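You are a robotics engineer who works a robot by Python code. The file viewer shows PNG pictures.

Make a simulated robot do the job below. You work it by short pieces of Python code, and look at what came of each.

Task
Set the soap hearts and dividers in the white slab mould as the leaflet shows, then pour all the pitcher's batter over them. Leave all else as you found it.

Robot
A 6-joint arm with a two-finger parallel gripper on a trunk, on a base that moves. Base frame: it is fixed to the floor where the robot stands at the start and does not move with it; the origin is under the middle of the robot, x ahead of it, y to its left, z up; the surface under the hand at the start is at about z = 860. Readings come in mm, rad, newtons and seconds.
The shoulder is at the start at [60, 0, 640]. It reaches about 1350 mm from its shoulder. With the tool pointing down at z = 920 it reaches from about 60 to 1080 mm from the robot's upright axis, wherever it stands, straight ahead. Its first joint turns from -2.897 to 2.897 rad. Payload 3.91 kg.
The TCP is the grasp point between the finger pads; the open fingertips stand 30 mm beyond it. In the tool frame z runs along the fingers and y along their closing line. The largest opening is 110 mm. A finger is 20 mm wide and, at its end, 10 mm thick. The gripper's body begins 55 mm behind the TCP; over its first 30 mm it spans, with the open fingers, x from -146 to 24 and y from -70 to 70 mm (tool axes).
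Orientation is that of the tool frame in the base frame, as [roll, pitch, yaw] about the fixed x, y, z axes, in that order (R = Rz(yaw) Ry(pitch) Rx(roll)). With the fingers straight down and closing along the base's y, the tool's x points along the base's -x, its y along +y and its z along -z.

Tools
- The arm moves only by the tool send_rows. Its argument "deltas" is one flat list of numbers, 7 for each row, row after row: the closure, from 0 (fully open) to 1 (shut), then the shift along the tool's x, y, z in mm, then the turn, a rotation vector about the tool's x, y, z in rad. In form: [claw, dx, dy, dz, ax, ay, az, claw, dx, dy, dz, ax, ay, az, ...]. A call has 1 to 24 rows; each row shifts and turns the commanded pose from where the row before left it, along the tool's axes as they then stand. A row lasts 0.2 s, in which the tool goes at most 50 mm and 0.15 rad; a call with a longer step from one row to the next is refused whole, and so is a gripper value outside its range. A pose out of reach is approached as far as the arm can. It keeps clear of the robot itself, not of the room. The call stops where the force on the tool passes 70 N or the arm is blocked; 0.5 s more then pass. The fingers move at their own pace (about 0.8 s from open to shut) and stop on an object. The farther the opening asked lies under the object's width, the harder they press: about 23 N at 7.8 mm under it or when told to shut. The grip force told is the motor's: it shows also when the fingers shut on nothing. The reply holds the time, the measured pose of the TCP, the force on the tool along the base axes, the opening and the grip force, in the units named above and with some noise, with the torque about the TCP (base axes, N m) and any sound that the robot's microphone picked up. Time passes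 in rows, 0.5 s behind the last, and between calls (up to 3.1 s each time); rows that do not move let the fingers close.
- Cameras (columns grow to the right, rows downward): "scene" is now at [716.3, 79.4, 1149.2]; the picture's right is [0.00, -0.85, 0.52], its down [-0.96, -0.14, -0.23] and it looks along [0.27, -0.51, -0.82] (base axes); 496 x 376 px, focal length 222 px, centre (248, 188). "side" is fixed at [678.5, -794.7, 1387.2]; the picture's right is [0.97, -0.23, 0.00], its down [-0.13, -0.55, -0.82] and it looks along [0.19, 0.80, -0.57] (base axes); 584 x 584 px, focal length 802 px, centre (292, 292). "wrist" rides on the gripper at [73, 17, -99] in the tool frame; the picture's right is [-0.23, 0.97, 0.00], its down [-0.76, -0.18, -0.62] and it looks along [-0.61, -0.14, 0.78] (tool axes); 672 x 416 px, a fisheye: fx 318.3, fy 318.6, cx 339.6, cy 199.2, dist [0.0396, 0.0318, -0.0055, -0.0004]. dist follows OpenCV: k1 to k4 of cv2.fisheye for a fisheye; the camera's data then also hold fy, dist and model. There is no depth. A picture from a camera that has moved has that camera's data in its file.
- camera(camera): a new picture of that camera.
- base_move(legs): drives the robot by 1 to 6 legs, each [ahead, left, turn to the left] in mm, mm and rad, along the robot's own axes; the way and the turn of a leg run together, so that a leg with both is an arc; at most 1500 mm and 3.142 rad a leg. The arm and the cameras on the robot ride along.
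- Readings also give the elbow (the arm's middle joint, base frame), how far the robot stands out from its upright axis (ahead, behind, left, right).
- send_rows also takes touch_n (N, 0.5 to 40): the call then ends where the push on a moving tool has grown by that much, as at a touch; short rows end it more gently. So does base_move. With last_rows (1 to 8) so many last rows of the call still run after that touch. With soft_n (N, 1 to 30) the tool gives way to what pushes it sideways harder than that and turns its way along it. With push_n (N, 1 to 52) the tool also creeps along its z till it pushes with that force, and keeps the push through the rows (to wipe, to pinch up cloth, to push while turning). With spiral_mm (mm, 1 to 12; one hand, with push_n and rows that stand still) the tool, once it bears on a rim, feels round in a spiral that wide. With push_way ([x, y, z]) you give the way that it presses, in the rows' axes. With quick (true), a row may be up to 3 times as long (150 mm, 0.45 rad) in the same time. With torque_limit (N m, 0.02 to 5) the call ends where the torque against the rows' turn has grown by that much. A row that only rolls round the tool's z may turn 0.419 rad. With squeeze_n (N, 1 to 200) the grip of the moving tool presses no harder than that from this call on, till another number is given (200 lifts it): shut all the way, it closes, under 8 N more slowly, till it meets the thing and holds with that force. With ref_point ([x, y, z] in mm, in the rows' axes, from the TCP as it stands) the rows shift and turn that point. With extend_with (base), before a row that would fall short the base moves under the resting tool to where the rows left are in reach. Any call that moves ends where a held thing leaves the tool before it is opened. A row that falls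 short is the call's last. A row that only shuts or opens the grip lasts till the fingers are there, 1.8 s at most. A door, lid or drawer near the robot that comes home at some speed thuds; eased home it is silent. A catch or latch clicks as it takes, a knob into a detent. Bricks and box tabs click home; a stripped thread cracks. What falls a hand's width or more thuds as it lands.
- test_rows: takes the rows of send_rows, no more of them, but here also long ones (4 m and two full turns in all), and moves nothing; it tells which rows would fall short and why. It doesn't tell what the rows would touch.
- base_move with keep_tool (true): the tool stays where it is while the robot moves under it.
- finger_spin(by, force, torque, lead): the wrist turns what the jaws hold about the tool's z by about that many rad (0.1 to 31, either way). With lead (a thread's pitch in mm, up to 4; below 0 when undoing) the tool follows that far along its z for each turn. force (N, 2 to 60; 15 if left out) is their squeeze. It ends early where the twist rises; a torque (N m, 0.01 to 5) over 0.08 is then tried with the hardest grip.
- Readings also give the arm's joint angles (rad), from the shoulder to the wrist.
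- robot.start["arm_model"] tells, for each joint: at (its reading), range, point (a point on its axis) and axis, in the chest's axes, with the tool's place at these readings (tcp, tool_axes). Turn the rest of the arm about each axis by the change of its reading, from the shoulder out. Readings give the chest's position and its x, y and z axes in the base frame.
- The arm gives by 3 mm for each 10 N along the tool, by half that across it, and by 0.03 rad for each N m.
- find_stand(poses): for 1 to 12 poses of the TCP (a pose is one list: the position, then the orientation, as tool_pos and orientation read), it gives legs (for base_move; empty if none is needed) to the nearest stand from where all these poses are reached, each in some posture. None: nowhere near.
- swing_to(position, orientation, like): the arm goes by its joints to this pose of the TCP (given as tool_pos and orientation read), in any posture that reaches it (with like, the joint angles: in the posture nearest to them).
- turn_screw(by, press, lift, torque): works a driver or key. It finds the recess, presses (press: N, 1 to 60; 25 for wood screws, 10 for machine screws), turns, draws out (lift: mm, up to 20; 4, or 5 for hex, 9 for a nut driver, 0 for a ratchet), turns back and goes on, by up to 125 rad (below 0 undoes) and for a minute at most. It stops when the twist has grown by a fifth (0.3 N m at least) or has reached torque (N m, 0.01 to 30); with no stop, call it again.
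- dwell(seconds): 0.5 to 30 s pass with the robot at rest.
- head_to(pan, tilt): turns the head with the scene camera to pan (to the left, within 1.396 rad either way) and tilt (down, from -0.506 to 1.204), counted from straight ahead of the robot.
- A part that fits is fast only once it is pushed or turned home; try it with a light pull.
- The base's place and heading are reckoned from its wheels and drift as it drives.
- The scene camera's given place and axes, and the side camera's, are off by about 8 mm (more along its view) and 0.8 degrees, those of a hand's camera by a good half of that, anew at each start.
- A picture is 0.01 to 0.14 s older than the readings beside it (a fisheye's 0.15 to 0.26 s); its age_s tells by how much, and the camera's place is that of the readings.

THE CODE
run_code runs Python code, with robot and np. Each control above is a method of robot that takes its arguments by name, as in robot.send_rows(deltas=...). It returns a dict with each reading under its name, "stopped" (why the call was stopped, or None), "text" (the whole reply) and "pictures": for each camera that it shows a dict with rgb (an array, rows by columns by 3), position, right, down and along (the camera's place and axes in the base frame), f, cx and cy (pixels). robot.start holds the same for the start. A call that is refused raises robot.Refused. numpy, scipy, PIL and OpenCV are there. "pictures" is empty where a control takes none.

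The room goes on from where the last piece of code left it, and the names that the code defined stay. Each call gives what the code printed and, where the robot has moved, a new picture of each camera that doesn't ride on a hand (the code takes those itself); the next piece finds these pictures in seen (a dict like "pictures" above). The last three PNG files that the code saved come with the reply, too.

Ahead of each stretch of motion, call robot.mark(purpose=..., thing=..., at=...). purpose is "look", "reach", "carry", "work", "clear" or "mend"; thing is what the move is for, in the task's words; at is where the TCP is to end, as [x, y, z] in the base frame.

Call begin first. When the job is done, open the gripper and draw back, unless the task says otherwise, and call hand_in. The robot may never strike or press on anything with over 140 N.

Request:
begin()

```text
The code runs in /workdir/runs/start0.
time_s: 0.0
tool_pos: [579.6, 126.3, 1096.6]
orientation: [3.141, -0.002, -3.141]
contact_force: [-0.4, 0.5, -0.2]
moment: [0.0, 0.0, 0.01]
width: 109.7
gripper_force: 0.1
joint angles: [-0.239, -0.099, 0.0, 1.628, 0.0, 1.611, 0.239]
elbow: [44.8, -1.5, 1234.4]
robot x, y, heading: [-1.0, -2.7, -0.004]
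stands out: [729.0, 305.0, 305.0, 305.0]
chest position: [62.0, -0.7, 639.5]
chest axes: [[1.0, 0.0, -0.0025], [0.0, 1.0, -0.0004], [0.0025, 0.0004, 1.0]]
head pan, tilt: [-0.552, -0.272]
at 0 s; pictures: scene, side
```

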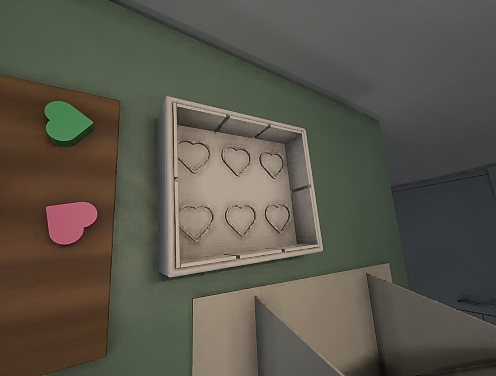

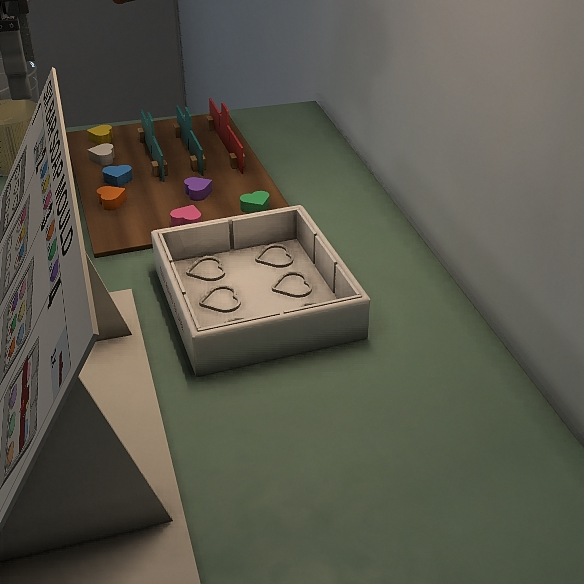

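```python
from PIL import Image
import cv2, json
print({k:v for k,v in robot.start.items() if k not in('pictures',)})
def save(p,name,scale=1):
    im=Image.fromarray(np.asarray(p['rgb']).astype(np.uint8))
    if scale!=1: im=im.resize((int(im.width*scale),int(im.height*scale)),Image.LANCZOS)
    im.save(name)
for c in ['scene','side','wrist']:
    r=robot.camera(camera=c)
    p=r['pictures'][c]
    print(c,{k:v for k,v in p.items() if k!='rgb'})
    save(p,c+'.png',2)
```

```text
{'stopped': None, 'text': 'time_s: 0.0\ntool_pos: [579.6, 126.3, 1096.6]\norientation: [3.141, -0.002, -3.141]\ncontact_force: [-0.4, 0.5, -0.2]\nmoment: [0.0, 0.0, 0.01]\nwidth: 109.7\ngripper_force: 0.1\njoint angles: [-0.239, -0.099, 0.0, 1.628, 0.0, 1.611, 0.239]\nelbow: [44.8, -1.5, 1234.4]\nrobot x, y, heading: [-1.0, -2.7, -0.004]\nstands out: [729.0, 305.0, 305.0, 305.0]\nchest position: [62.0, -0.7, 639.5]\nchest axes: [[1.0, 0.0, -0.0025], [0.0, 1.0, -0.0004], [0.0025, 0.0004, 1.0]]\nhead pan, tilt: [-0.552, -0.272]', 'time_s': 0.0, 'tool_pos': [579.6, 126.3, 1096.6], 'orientation': [3.141, -0.002, -3.141], 'contact_force': [-0.4, 0.5, -0.2], 'moment': [0.0, 0.0, 0.01], 'width': 109.7, 'gripper_force': 0.1, 'joint angles': [-0.239, -0.099, 0.0, 1.628, 0.0, 1.611, 0.239], 'elbow': [44.8, -1.5, 1234.4], 'robot x, y, heading': [-1.0, -2.7, -0.004], 'stands out': [729.0, 305.0, 305.0, 305.0], 'chest position': [62.0, -0.7, 639.5], 'chest axes': [[1.0, 0.0, -0.0025], [0.0, 1.0, -0.0004], [0.0025, 0.0004, 1.0]], 'head pan, tilt': [-0.552, -0.272], 'arm_model': {'at': [-0.23928, -0.09896, 0.0, 1.62892, -0.00052, 1.61024, 0.23911], 'range': [[-2.86234, 2.86234], [-1.46608, 2.05949], [0.0, 0.0], [0.03491, 2.56563], [-2.86234, 2.86234], [-2.00713, 2.00713], [-3.00197, 3.00197]], 'point': [[-1.2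, -0.2, -149.3], [-1.6, -0.2, 0.7], [-19.1, -4.5, 177.6], [-15.2, -3.4, 595.1], [152.8, 37.6, 648.9], [513.9, 125.6, 665.0], [514.2, 125.7, 595.0]], 'axis': [[0.0025, 0.0004, -1.0], [-0.2369, 0.9715, -0.0002], [0.0, 0.0, 0.0], [-0.2369, 0.9715, -0.0002], [0.9706, 0.2367, 0.0433], [-0.2369, 0.9715, -0.0007], [0.004, 0.0003, -1.0]], 'slides': [False, False, False, False, False, False, False], 'tcp': [514.7, 125.7, 460.0], 'tool_axes': [[-1.0, -0.0001, -0.004], [-0.0001, 1.0, 0.0003], [0.004, 0.0003, -1.0]]}}
scene {'position': array([ 716.3,   79.4, 1149.2]), 'right': array([ 6.000e-04, -8.514e-01,  5.245e-01]), 'down': array([-0.9634, -0.1411, -0.2279]), 'along': array([ 0.268 , -0.5052, -0.8204]), 'f': 221.9, 'cx': 248.0, 'cy': 188.0, 'age_s': 0.046}
side {'position': array([ 678.5, -794.7, 1387.2]), 'right': array([ 0.9737, -0.2277,  0.    ]), 'down': array([-0.129 , -0.5516, -0.8241]), 'along': array([ 0.1877,  0.8024, -0.5665]), 'f': 802.3, 'cx': 292.0, 'cy': 292.0, 'age_s': 0.024}
wrist {'position': array([ 506.7,  143.2, 1194.7]), 'right': array([ 0.227 ,  0.9739, -0.0019]), 'down': array([ 0.7624, -0.1765,  0.6224]), 'along': array([ 0.6058, -0.1427, -0.7827]), 'f': 318.3, 'cx': 339.6, 'cy': 199.2, 'fy': 318.6, 'dist': array([ 0.0396,  0.0318, -0.0055, -0.0004]), 'model': 'fisheye', 'age_s': 0.186}
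at 0 s; pictures: scene.png, side.png, wrist.png
```

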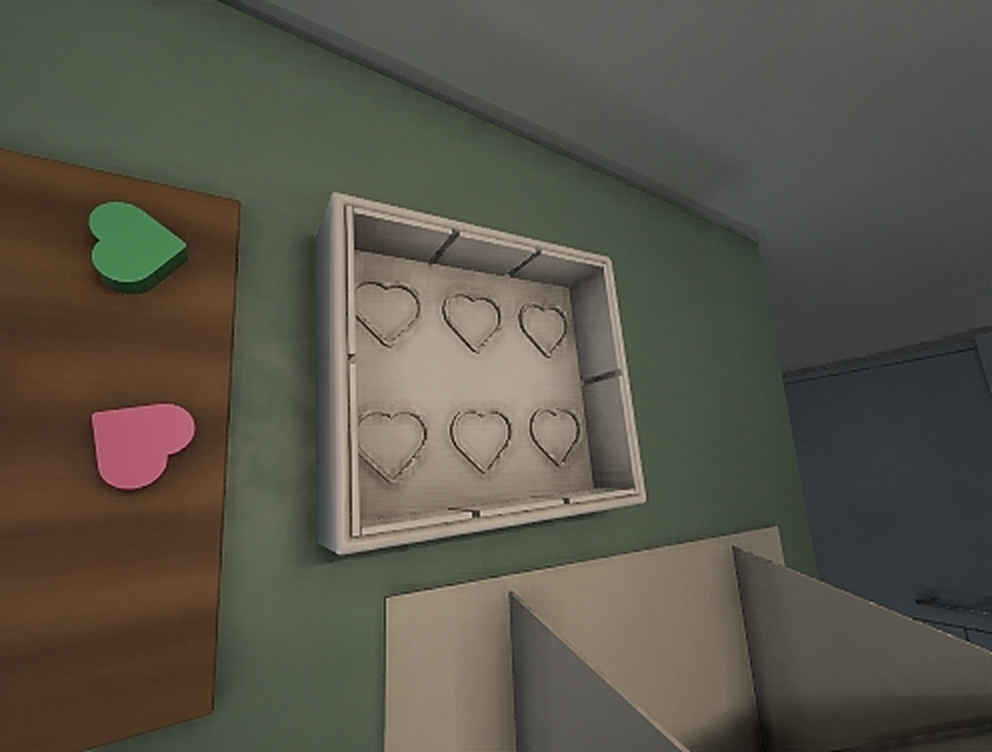

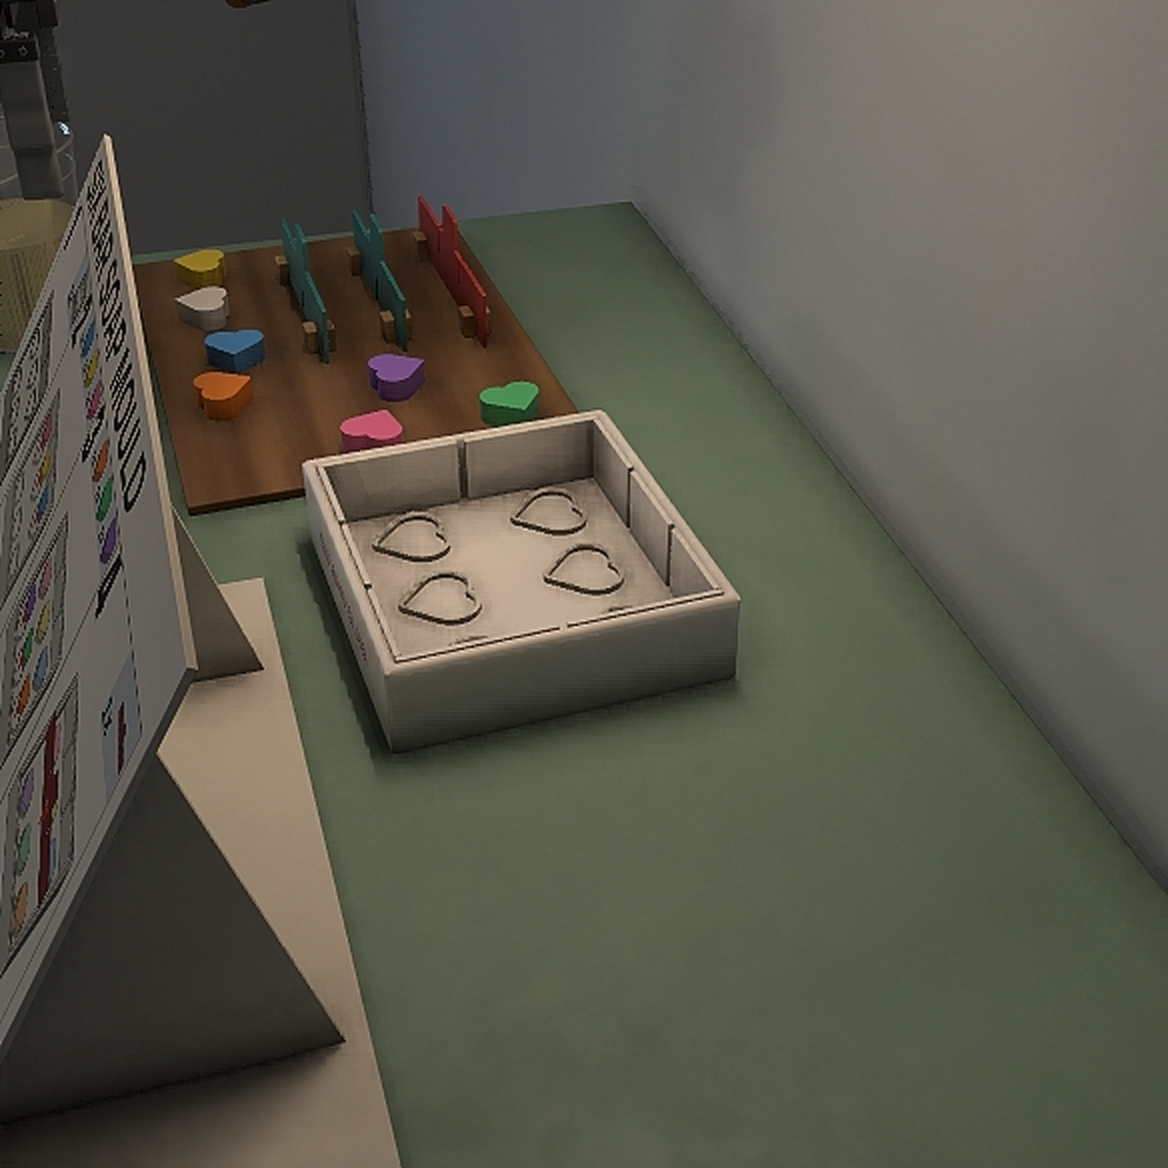

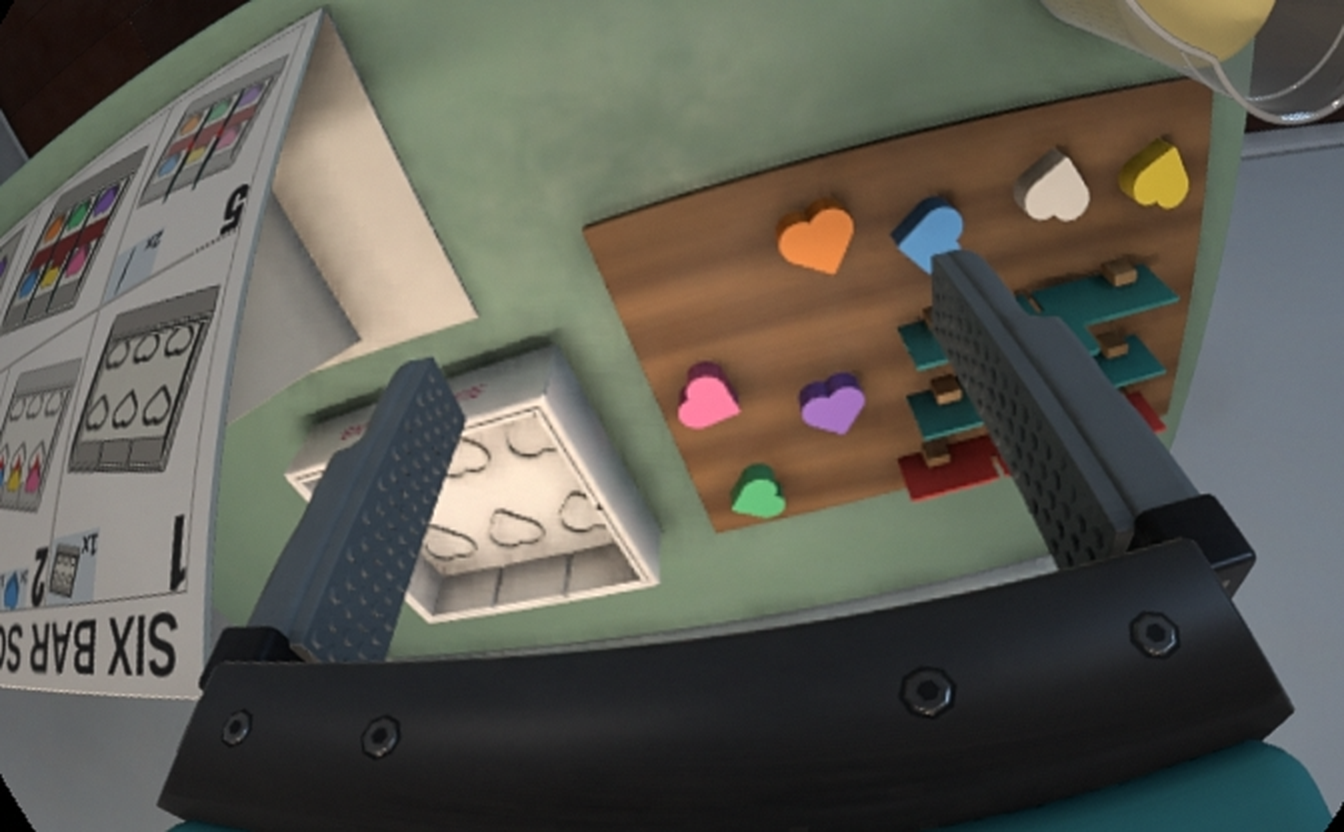

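```python
from scipy.spatial.transform import Rotation as Rot
def cam_R(p): return np.stack([p['right'],p['down'],p['along']],1).astype(float)
def ray(p,uv):
    uv=np.atleast_2d(np.array(uv,float))
    x=(uv[:,0]-p['cx'])/p['f']; y=(uv[:,1]-p['cy'])/p.get('fy',p['f'])
    if p.get('model')=='fisheye':
        td=np.hypot(x,y); k=p['dist']; t=td.copy()
        for _ in range(20):
            t=t-(t*(1+k[0]*t**2+k[1]*t**4+k[2]*t**6+k[3]*t**8)-td)/(1+3*k[0]*t**2+5*k[1]*t**4+7*k[2]*t**6+9*k[3]*t**8)
        s=np.sin(t)/np.maximum(td,1e-9)
        d=np.stack([x*s,y*s,np.cos(t)],1)
    else:
        d=np.stack([x,y,np.ones_like(x)],1); d/=np.linalg.norm(d,axis=1,keepdims=True)
    return d@cam_R(p).T
def proj(p,X):
    X=np.atleast_2d(np.array(X,float)); c=(X-p['position'])@cam_R(p)
    if p.get('model')=='fisheye':
        r=np.hypot(c[:,0],c[:,1]); t=np.arctan2(r,c[:,2]); k=p['dist']
        td=t*(1+k[0]*t**2+k[1]*t**4+k[2]*t**6+k[3]*t**8); s=td/np.maximum(r,1e-9)
        return np.stack([c[:,0]*s*p['f']+p['cx'],c[:,1]*s*p['fy']+p['cy']],1)
    z=np.where(c[:,2]>1e-3,c[:,2],1e-3)
    return np.stack([c[:,0]/z*p['f']+p['cx'],c[:,1]/z*p['f']+p['cy']],1)
def onz(p,uv,z):
    d=ray(p,uv); t=(z-p['position'][2])/d[:,2]; return p['position']+d*t[:,None]
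def tri(obs):
    A=np.zeros((3,3));b=np.zeros(3);ds=[]
    for p,uv in obs:
        d=ray(p,uv)[0];M=np.eye(3)-np.outer(d,d);A+=M;b+=M@p['position'];ds.append((M,p['position']))
    X=np.linalg.solve(A,b); return X,[round(float(np.linalg.norm(M@(X-o))),1) for M,o in ds]
def warp(p,O,U,V,w,h,res):
    jj,ii=np.meshgrid(np.arange(int(w*res)),np.arange(int(h*res)))
    X=np.array(O,float)+jj.reshape(-1,1)/res*np.array(U,float)+ii.reshape(-1,1)/res*np.array(V,float)
    uv=proj(p,X).astype(np.float32).reshape(jj.shape+(2,))
    return cv2.remap(np.asarray(p['rgb']).astype(np.uint8),uv[...,0],uv[...,1],cv2.INTER_CUBIC)
def avgpic(c,n=6):
    ps=[robot.camera(camera=c)['pictures'][c] for _ in range(n)]
    q=dict(ps[-1]); q['rgb']=np.mean([np.asarray(p['rgb'],float) for p in ps],0).round().astype(np.uint8)
    for k in ['position','right','down','along']: q[k]=np.mean([p[k] for p in ps],0)
    return q
S0=avgpic('side');W0=avgpic('wrist');C0=avgpic('scene')
print('mould corners')
print(tri([(S0,(303/2,463/2)),(W0,(543/2,397/2)),(C0,(337/2,553/2))]))
print(tri([(S0,(600/2,410/2)),(W0,(659/2,583/2)),(C0,(333/2,193/2))]))
print(tri([(S0,(739/2,599/2)),(W0,(432/2,622/2)),(C0,(610/2,257/2))]))
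print(tri([(S0,(387/2,673/2)),(W0,(286/2,477/2)),(C0,(646/2,500/2))]))
print('leaflet top left',tri([(S0,(105/2,135/2)),(W0,(198/2,697/2))]))
print('board',tri([(S0,(189/2,510/2)),(W0,(584/2,229/2)),(C0,(213/2,710/2))]))
print('foot',tri([(S0,(263/2,578/2)),(W0,(477/2,317/2)),(C0,(386/2,598/2))]))
print(onz(W0,[(326/2,8/2)],862), onz(C0,[(778/2,527/2)],862))
print(robot.camera(camera='side')['time_s'] if 'time_s' in robot.camera(camera='side') else None)
```

```text
mould corners
(array([698.07242549,  23.22527792, 922.25482833]), [5.5, 2.7, 6.6])
(array([882.85498575,  42.92197171, 921.82443385]), [1.7, 3.1, 3.5])
(array([ 905.9601877 , -167.35209125,  923.15949971]), [0.7, 0.9, 1.1])
(array([ 721.14086986, -187.23013786,  923.1059125 ]), [3.7, 1.7, 5.2])
leaflet top left (array([ 628.5186152 ,  -29.26291596, 1136.25062863]), [0.1, 0.1])
board (array([628.14351858,  63.13916184, 876.6516023 ]), [6.1, 1.5, 6.0])
foot (array([666.4995723 , -17.65993914, 873.60183835]), [6.1, 2.2, 6.2])
[[472.43653927 -36.7684481  862.        ]] [[ 686.0831775  -477.13728259  862.        ]]
None
at 0 s; pictures: none, as the robot has not moved
```

```python
TL=np.array([628.5,-29.3,1136.2]); TR=onz(S0,[(188/2,668/2)],1136.2)[0]; print(TR)
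BL=onz(W0,[(322/2,10/2)],868)[0]; print(BL)
U=(TR-TL);w=np.linalg.norm(U);U/=w; V=BL-TL; V-=U*(V@U); h=np.linalg.norm(V); V/=h; print(w,h,U,V)
Image.fromarray(warp(S0,TL-10*U-10*V,U,V,w+20,h+20,2.5)).save('a.png')
Image.fromarray(warp(W0,TL-10*U-10*V,U,V,w+20,h+20,2.5)).save('b.png')
```

```text
[ 654.06333843 -453.09043644 1136.2       ]
[473.10842351 -36.10638293 868.        ]
424.5607356942365 310.0282947812152 [ 0.06021126 -0.99818566  0.        ] [-0.50071977 -0.03020377 -0.86508233]
at 0 s; pictures: a.png, b.png
```

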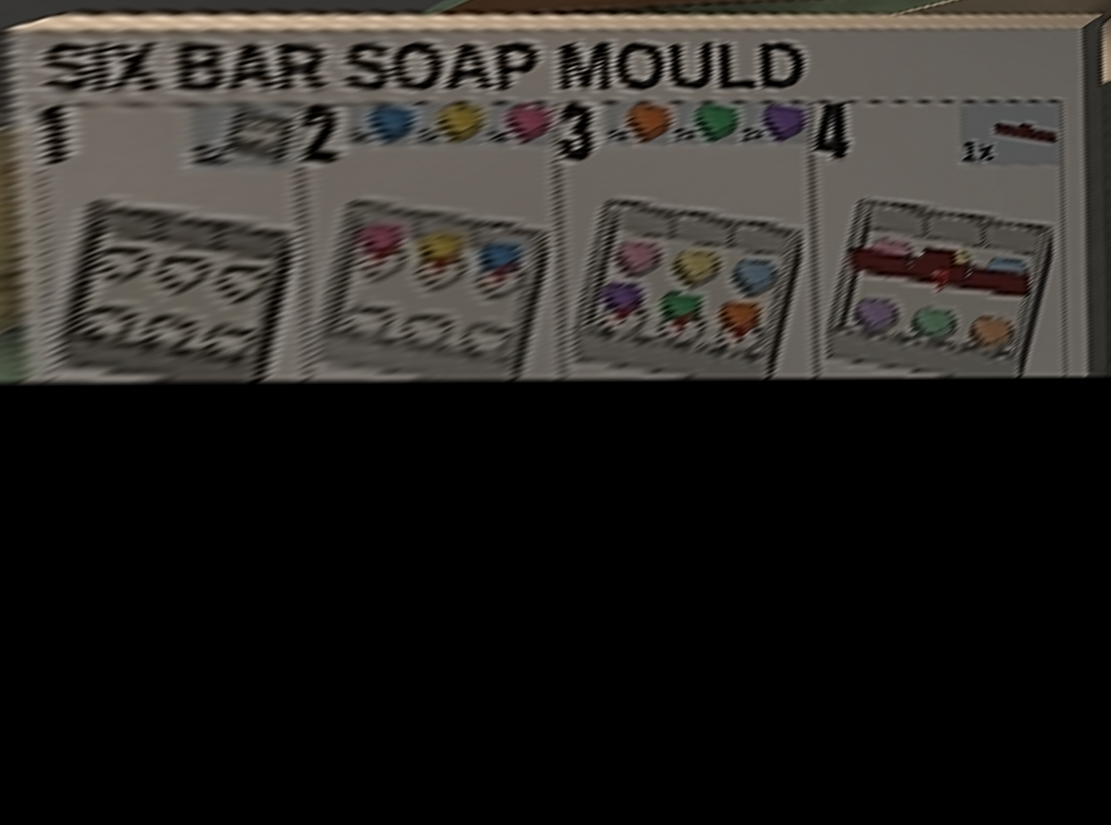

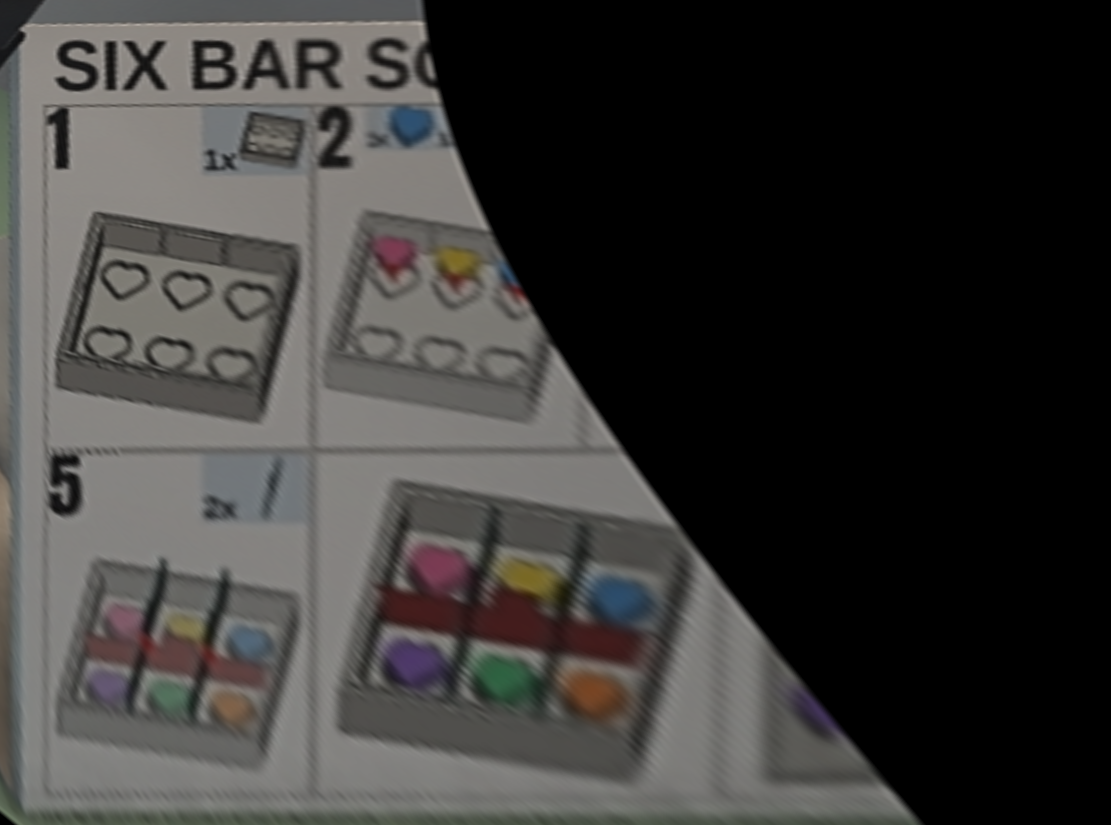

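```python
robot.mark(purpose='look',thing='soap hearts, dividers and pitcher',at=[579.6,126.3,1096.6])
r=robot.head_to(pan=0.70,tilt=0.25)
print(r['text'])
C1=avgpic('scene'); print({k:v for k,v in C1.items() if k!='rgb'})
save(C1,'a.png',2.5)
```

```text
time_s: 1.8
tool_pos: [579.7, 126.7, 1096.4]
orientation: [-3.141, -0.002, -3.141]
contact_force: [-0.1, 0.0, 0.4]
moment: [-0.02, 0.0, 0.0]
width: 109.7
gripper_force: 0.1
joint angles: [-0.239, -0.098, 0.0, 1.628, 0.0, 1.611, 0.239]
elbow: [44.8, -1.5, 1234.4]
robot x, y, heading: [-1.0, -2.7, -0.004]
stands out: [699.0, 305.0, 305.0, 305.0]
chest position: [62.0, -0.7, 639.5]
chest axes: [[1.0, 0.0, -0.0025], [0.0, 1.0, -0.0004], [0.0025, 0.0004, 1.0]]
head pan, tilt: [0.7, 0.25]
{'position': array([ 664.9,  193.7, 1146.4]), 'right': array([-0.0012, -0.7659, -0.643 ]), 'down': array([-0.9688, -0.1584,  0.1905]), 'along': array([-0.2478,  0.6232, -0.7418]), 'f': 221.9, 'cx': 248.0, 'cy': 188.0, 'age_s': 0.045}
at 2 s; pictures: scene, side, a.png
```

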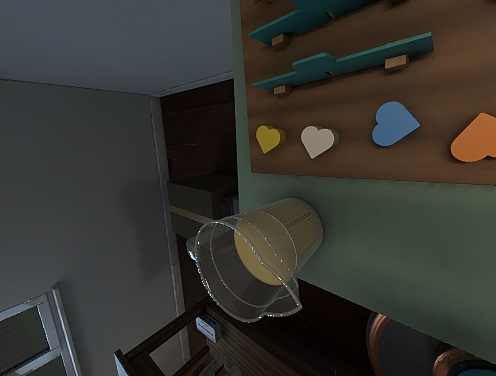

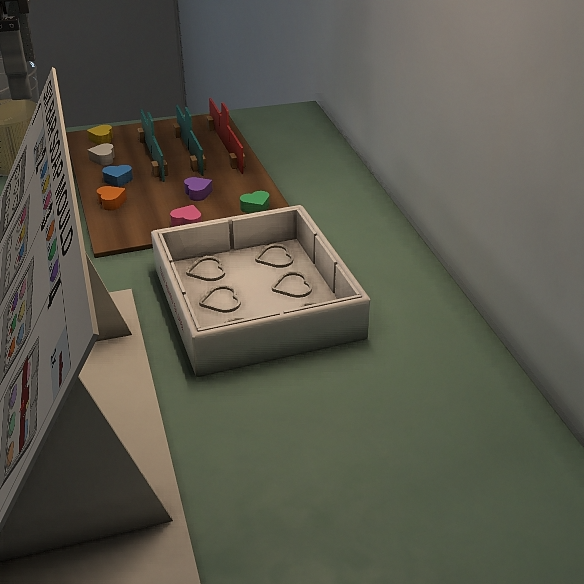

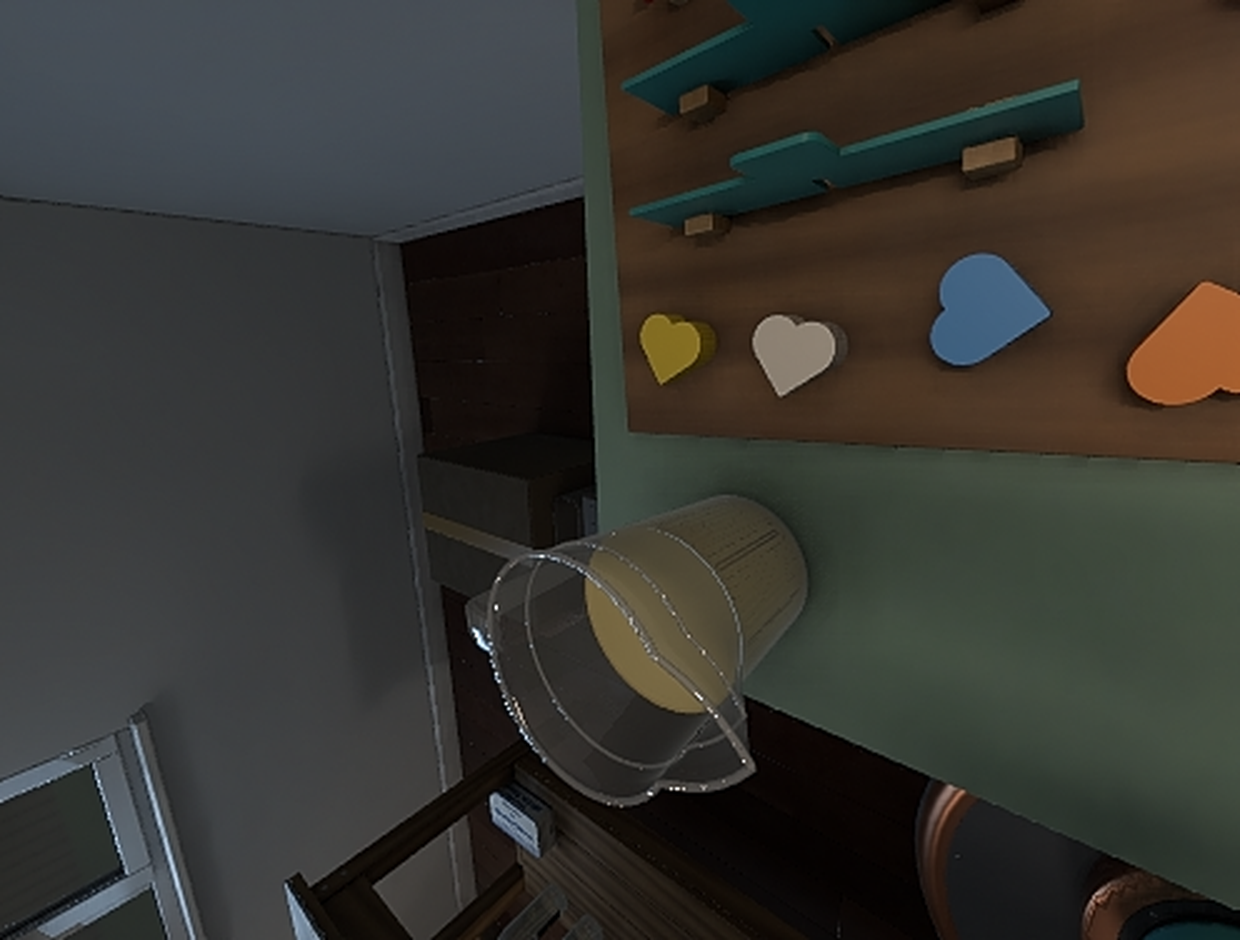

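```python
np.set_printoptions(precision=1,suppress=True)
f=lambda *a:[(x/2.5,y/2.5) for x,y in a]
print('table left edge',onz(C1,f((580,5),(598,520)),862))
print('table front edge',onz(C1,f((750,698),(1235,905)),862))
print('floor corner, wall',onz(C1,f((400,243),(583,198),(420,450),(463,770)),0))
print('box',onz(C1,f((420,457),(548,435)),0))
print('shelf',onz(C1,f((515,757),(520,865)),100))
print('base',onz(C1,f((918,840),),200))
print('hearts',onz(C1,f((670,345),(793,350),(985,310)),888))
print('wrist hearts',onz(W0,[(x/2,y/2) for x,y in [(1155,180),(1053,190),(928,236),(816,237),(708,400),(833,408),(758,497)]],888))
print('side hearts',onz(S0,[(x/2,y/2) for x,y in [(202,262),(204,299),(236,342),(223,382),(372,424),(396,364),(510,394)]],888))
print('table back left', onz(S0,[(632/2,202/2),(1166/2,885/2)],862))
print('table back right', onz(C0,[(760/2,243/2),(225/2,3/2),(818/2,570/2)],862))
g=lambda p,gm=0.6,s=2.5: Image.fromarray(((np.asarray(p['rgb'])/255.)**gm*255).astype(np.uint8)).resize((int(p['rgb'].shape[1]*s),int(p['rgb'].shape[0]*s)),Image.LANCZOS)
g(C1).save('a.png')
```

```text
table left edge [[852.6 463.5 862. ]
 [528.6 453.8 862. ]]
table front edge [[439.2 326.  862. ]
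 [445.1 117.4 862. ]]
floor corner, wall [[  967.6  2206.9     0. ]
 [  993.8  1281.7     0. ]
 [  193.7  2201.1     0. ]
 [-1270.9  2086.7     0. ]]
box [[ 164.3 2206.     0. ]
 [ 345.9 1446.5    0. ]]
shelf [[ -837.4  1570.5   100. ]
 [-1335.9  1577.8   100. ]]
base [[-216.9  298.3  200. ]]
hearts [[655.8 374.6 888. ]
 [654.8 303.7 888. ]
 [671.4 228.6 888. ]]
wrist hearts [[650.8 386.6 888. ]
 [649.1 318.1 888. ]
 [665.4 243.5 888. ]
 [654.8 182.  888. ]
 [749.3 104.3 888. ]
 [773.6 180.5 888. ]
 [843.9 121.6 888. ]]
side hearts [[655.8 409.1 888. ]
 [654.8 339.2 888. ]
 [674.  260.8 888. ]
 [662.2 201.1 888. ]
 [752.6 120.  888. ]
 [779.  201.2 888. ]
 [846.8 140.2 888. ]]
table back left [[1029.6  519.9  862. ]
 [1054.8 -345.8  862. ]]
table back right [[1079.8 -553.2  862. ]
 [1042.3  119.7  862. ]
 [ 635.  -551.3  862. ]]
at 2 s; pictures: a.png
```

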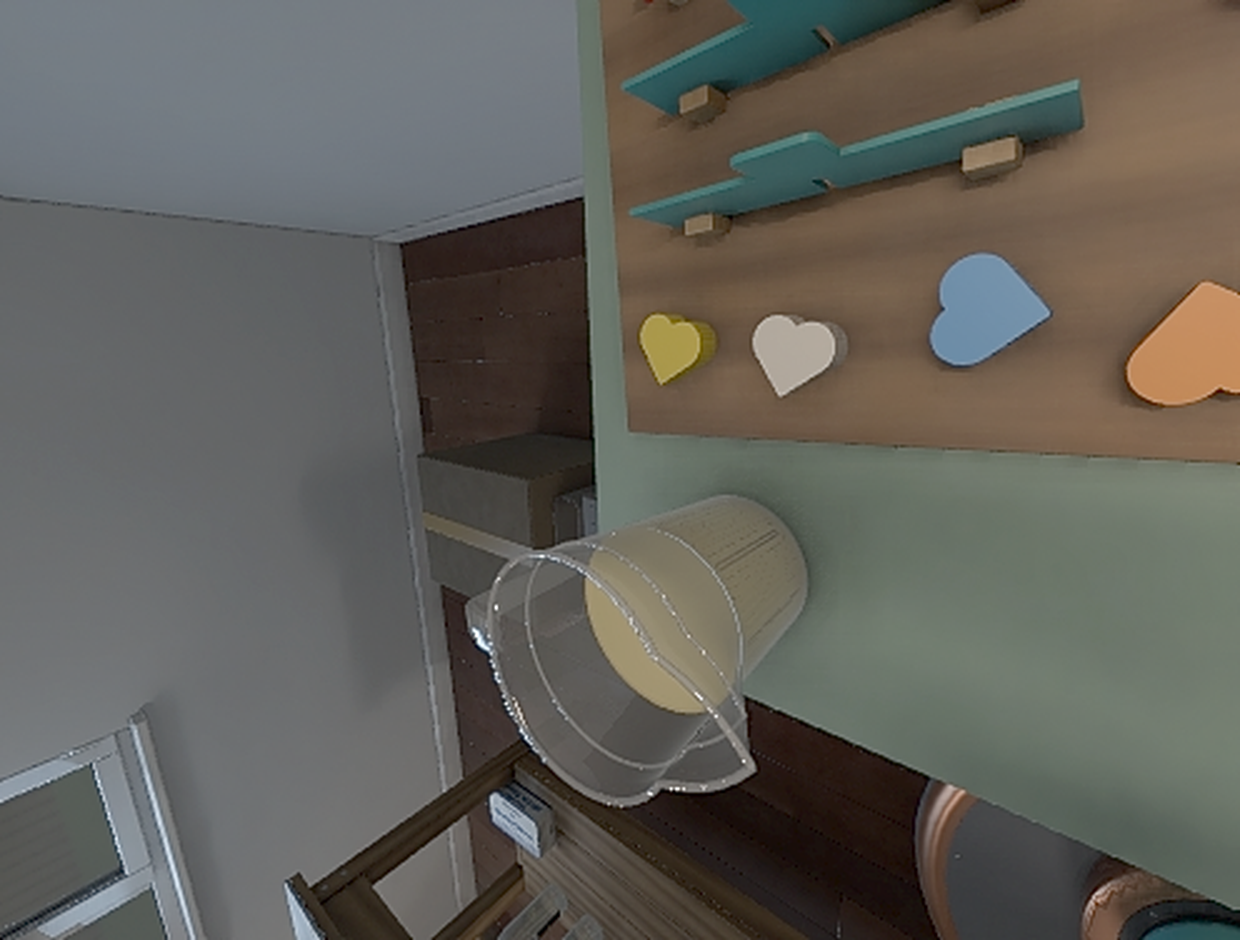

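```python
print('base pts',onz(C1,f((722,495),(775,512),(803,555),(806,590),(795,615)),864))
for z in (1000,1020,1040,1060):
    print(z,onz(C1,f((530,553),(490,620),(540,755),(625,805),(655,655),(590,575),(753,770),(470,600)),z).round(0)[:,:2].tolist())
    print('   W',onz(W0,[(x/2,y/2) for x,y in [(1215,70),(1250,107),(1300,122),(1340,108)]],z).round(0)[:,:2].tolist())
def crop(p,box,s,gm=1.0):
    a=((np.asarray(p['rgb'])/255.)**gm*255).astype(np.uint8)
    return Image.fromarray(a).crop(box).resize((int((box[2]-box[0])*s),int((box[3]-box[1])*s)),Image.LANCZOS)
crop(W0,(500,0,672,110),6,0.7).save('a.png')
crop(avgpic('side'),(0,0,300,240),4,0.7).save('b.png')
crop(C1,(170,180,340,340),6,0.6).save('c.png')
```

```text
base pts [[568.2 351.3 864. ]
 [564.8 317.4 864. ]
 [543.8 299.4 864. ]
 [523.8 296.1 864. ]
 [506.7 301.1 864. ]]
1000 [[571.0, 368.0], [527.0, 400.0], [467.0, 367.0], [472.0, 314.0], [549.0, 300.0], [571.0, 332.0], [522.0, 259.0], [532.0, 416.0]]
   W [[559.0, 319.0], [573.0, 339.0], [580.0, 367.0], [575.0, 390.0]]
1020 [[583.0, 344.0], [546.0, 372.0], [494.0, 343.0], [498.0, 298.0], [565.0, 285.0], [584.0, 313.0], [542.0, 250.0], [550.0, 385.0]]
   W [[554.0, 301.0], [566.0, 319.0], [573.0, 344.0], [568.0, 364.0]]
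1040 [[596.0, 320.0], [564.0, 344.0], [521.0, 320.0], [525.0, 281.0], [580.0, 271.0], [597.0, 294.0], [561.0, 241.0], [568.0, 355.0]]
   W [[548.0, 283.0], [560.0, 299.0], [565.0, 321.0], [561.0, 339.0]]
1060 [[609.0, 296.0], [583.0, 315.0], [548.0, 296.0], [551.0, 265.0], [596.0, 256.0], [609.0, 275.0], [581.0, 232.0], [587.0, 325.0]]
   W [[543.0, 265.0], [553.0, 279.0], [558.0, 298.0], [554.0, 314.0]]
at 2 s; pictures: a.png, b.png, c.png
```

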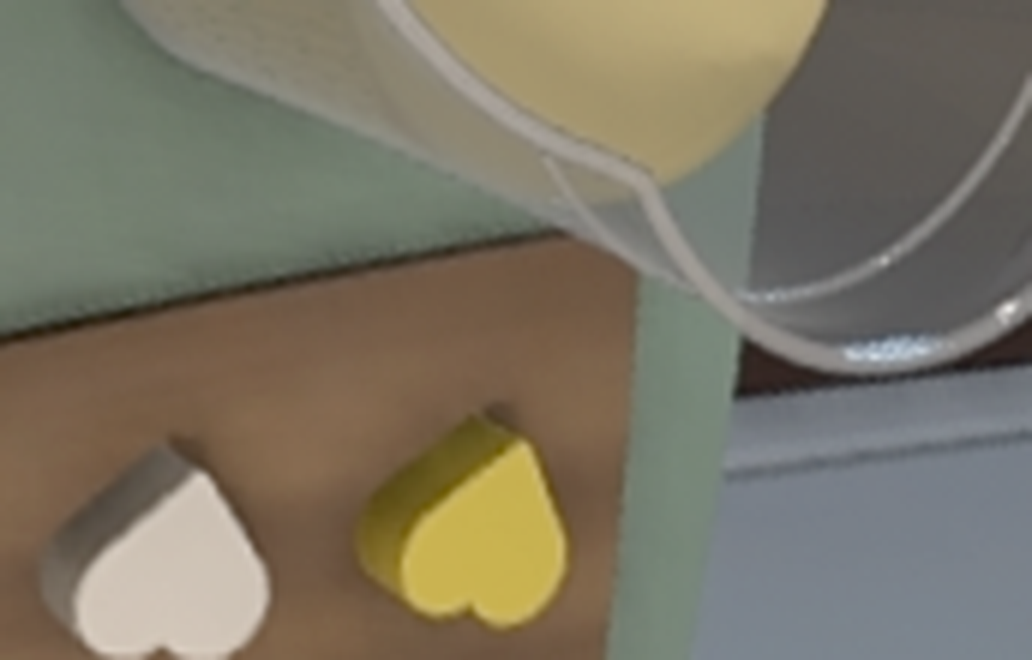

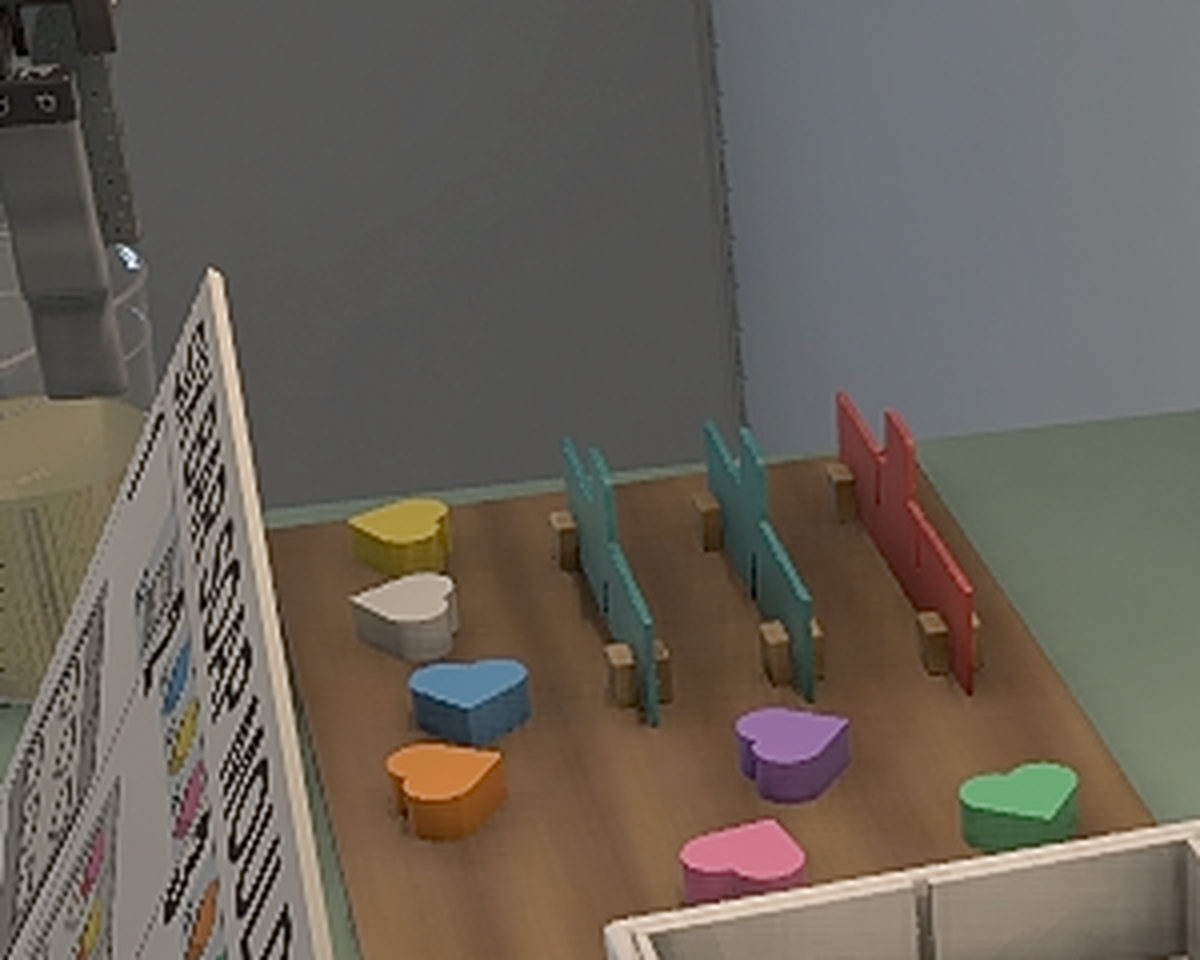

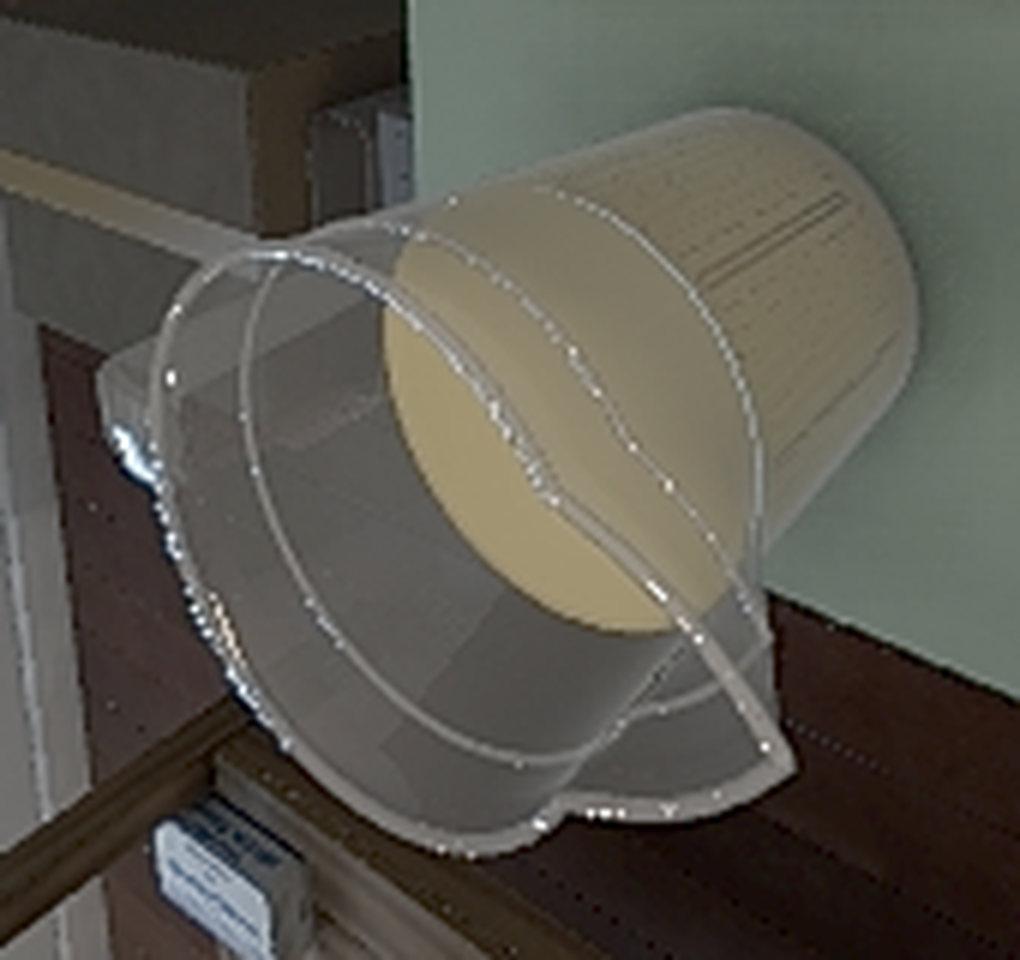

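```python
np.set_printoptions(precision=2,suppress=True)
from scipy.spatial.transform import Slerp
ST={'r':r}
def pose(r=None):
    r=r or ST['r']; return np.array(r['tool_pos'],float),Rot.from_euler('xyz',r['orientation'])
def Rdown(head_deg):
    # fingers down; the head side (tool -x) points along base azimuth head_deg
    return Rot.from_euler('z',head_deg,degrees=True)*Rot.from_matrix(np.diag([-1.,1,-1]))
def rows_from(poses,claws,start=None):
    p,R=start or pose(); out=[]
    for (q,Q),c in zip(poses,claws):
        out.append([float(np.clip(c,0,1))]+list(R.inv().apply(q-p))+list((R.inv()*Q).as_rotvec())); p,R=q,Q
    return out
def path(wps,v=45,w=0.13,blend=40,start=None,c0=None,ease=True):
    # wps: (pos,Rot,claw); corners are rounded; returns poses, claws
    p,R=start or pose()
    P=[p]+[np.array(x[0],float) for x in wps]; Rs=[R]+[x[1] for x in wps]
    Cs=[ST.get('c',0) if c0 is None else c0]+[x[2] for x in wps]
    L=[max(np.linalg.norm(P[i+1]-P[i])/v,(Rs[i].inv()*Rs[i+1]).magnitude()/w,1e-3) for i in range(len(wps))]
    T=np.r_[0,np.cumsum(L)]; sl=Slerp(T,Rot.concatenate(Rs)); P=np.array(P)
    n=max(1,int(np.ceil(T[-1]+(1.0 if ease and T[-1]>1.5 else 0))))
    sp=np.ones(n)
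    if ease and n>=3: sp[0]=0.55; sp[-1]=0.45
    ts=np.cumsum(sp)/sp.sum()*T[-1]
    b=blend/v; poses=[];cl=[]
    for t in ts:
        bb=min(b,t,T[-1]-t); tt=np.clip(t+np.linspace(-bb,bb,9),0,T[-1])
        q=np.stack([np.interp(tt,T,P[:,k]) for k in range(3)],1).mean(0)
        poses.append((q,sl(tt).mean())); cl.append(float(np.interp(t,T,Cs)))
    return poses,cl
def brief(r):
    print({k:r.get(k) for k in ['time_s','stopped','tool_pos','orientation','contact_force','moment','width','gripper_force']})
    ex=[l for l in r['text'].split('\n') if not l.split(':')[0] in ('time_s','tool_pos','orientation','contact_force','moment','width','gripper_force','chest position','chest axes','stands out','head pan, tilt','robot x, y, heading')]
    print('   ',ex)
def send(rows,show=True,**kw):
    for i in range(0,len(rows),24):
        r=robot.send_rows(deltas=[float(x) for row in rows[i:i+24] for x in row],**kw); ST['r']=r; ST['c']=rows[min(i+23,len(rows)-1)][0]
        if r['stopped']: break
    if show: brief(r)
    return r
def go(wps,v=45,w=0.13,blend=40,hold=0,**kw):
    ps,cl=path(wps,v,w,blend); rows=rows_from(ps,cl)
    rows+= [[cl[-1],0,0,0,0,0,0]]*hold
    return send(rows,**kw)
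robot.mark(purpose='look',thing='leaflet',at=[320,-150,1120])
r=go([((400,90,1120),Rdown(0),0),((320,-150,1120),Rdown(-8),0)],blend=60)
W1=avgpic('wrist'); save(W1,'a.png',2)
Image.fromarray(warp(W1,TL-10*U-10*V,U,V,w+20,h+20,3)).save('b.png')
print(r['pictures'].keys())
```

```text
{'time_s': 5.2, 'stopped': None, 'tool_pos': [320.7, -149.4, 1120.3], 'orientation': [3.139, 0.005, 3.0], 'contact_force': [1.1, -0.2, 1.4], 'moment': [-0.02, 0.01, 0.03], 'width': 109.7, 'gripper_force': 0.0}
    ['joint angles: [0.529, -0.48, 0.0, 1.878, 0.005, 1.738, -0.387]', 'elbow: [-141.0, 118.8, 1186.9]', "joints allow a turn about the tool's z of: [3.316, -2.618]"]
dict_keys([])
at 5 s; pictures: scene, side, a.png, b.png
```

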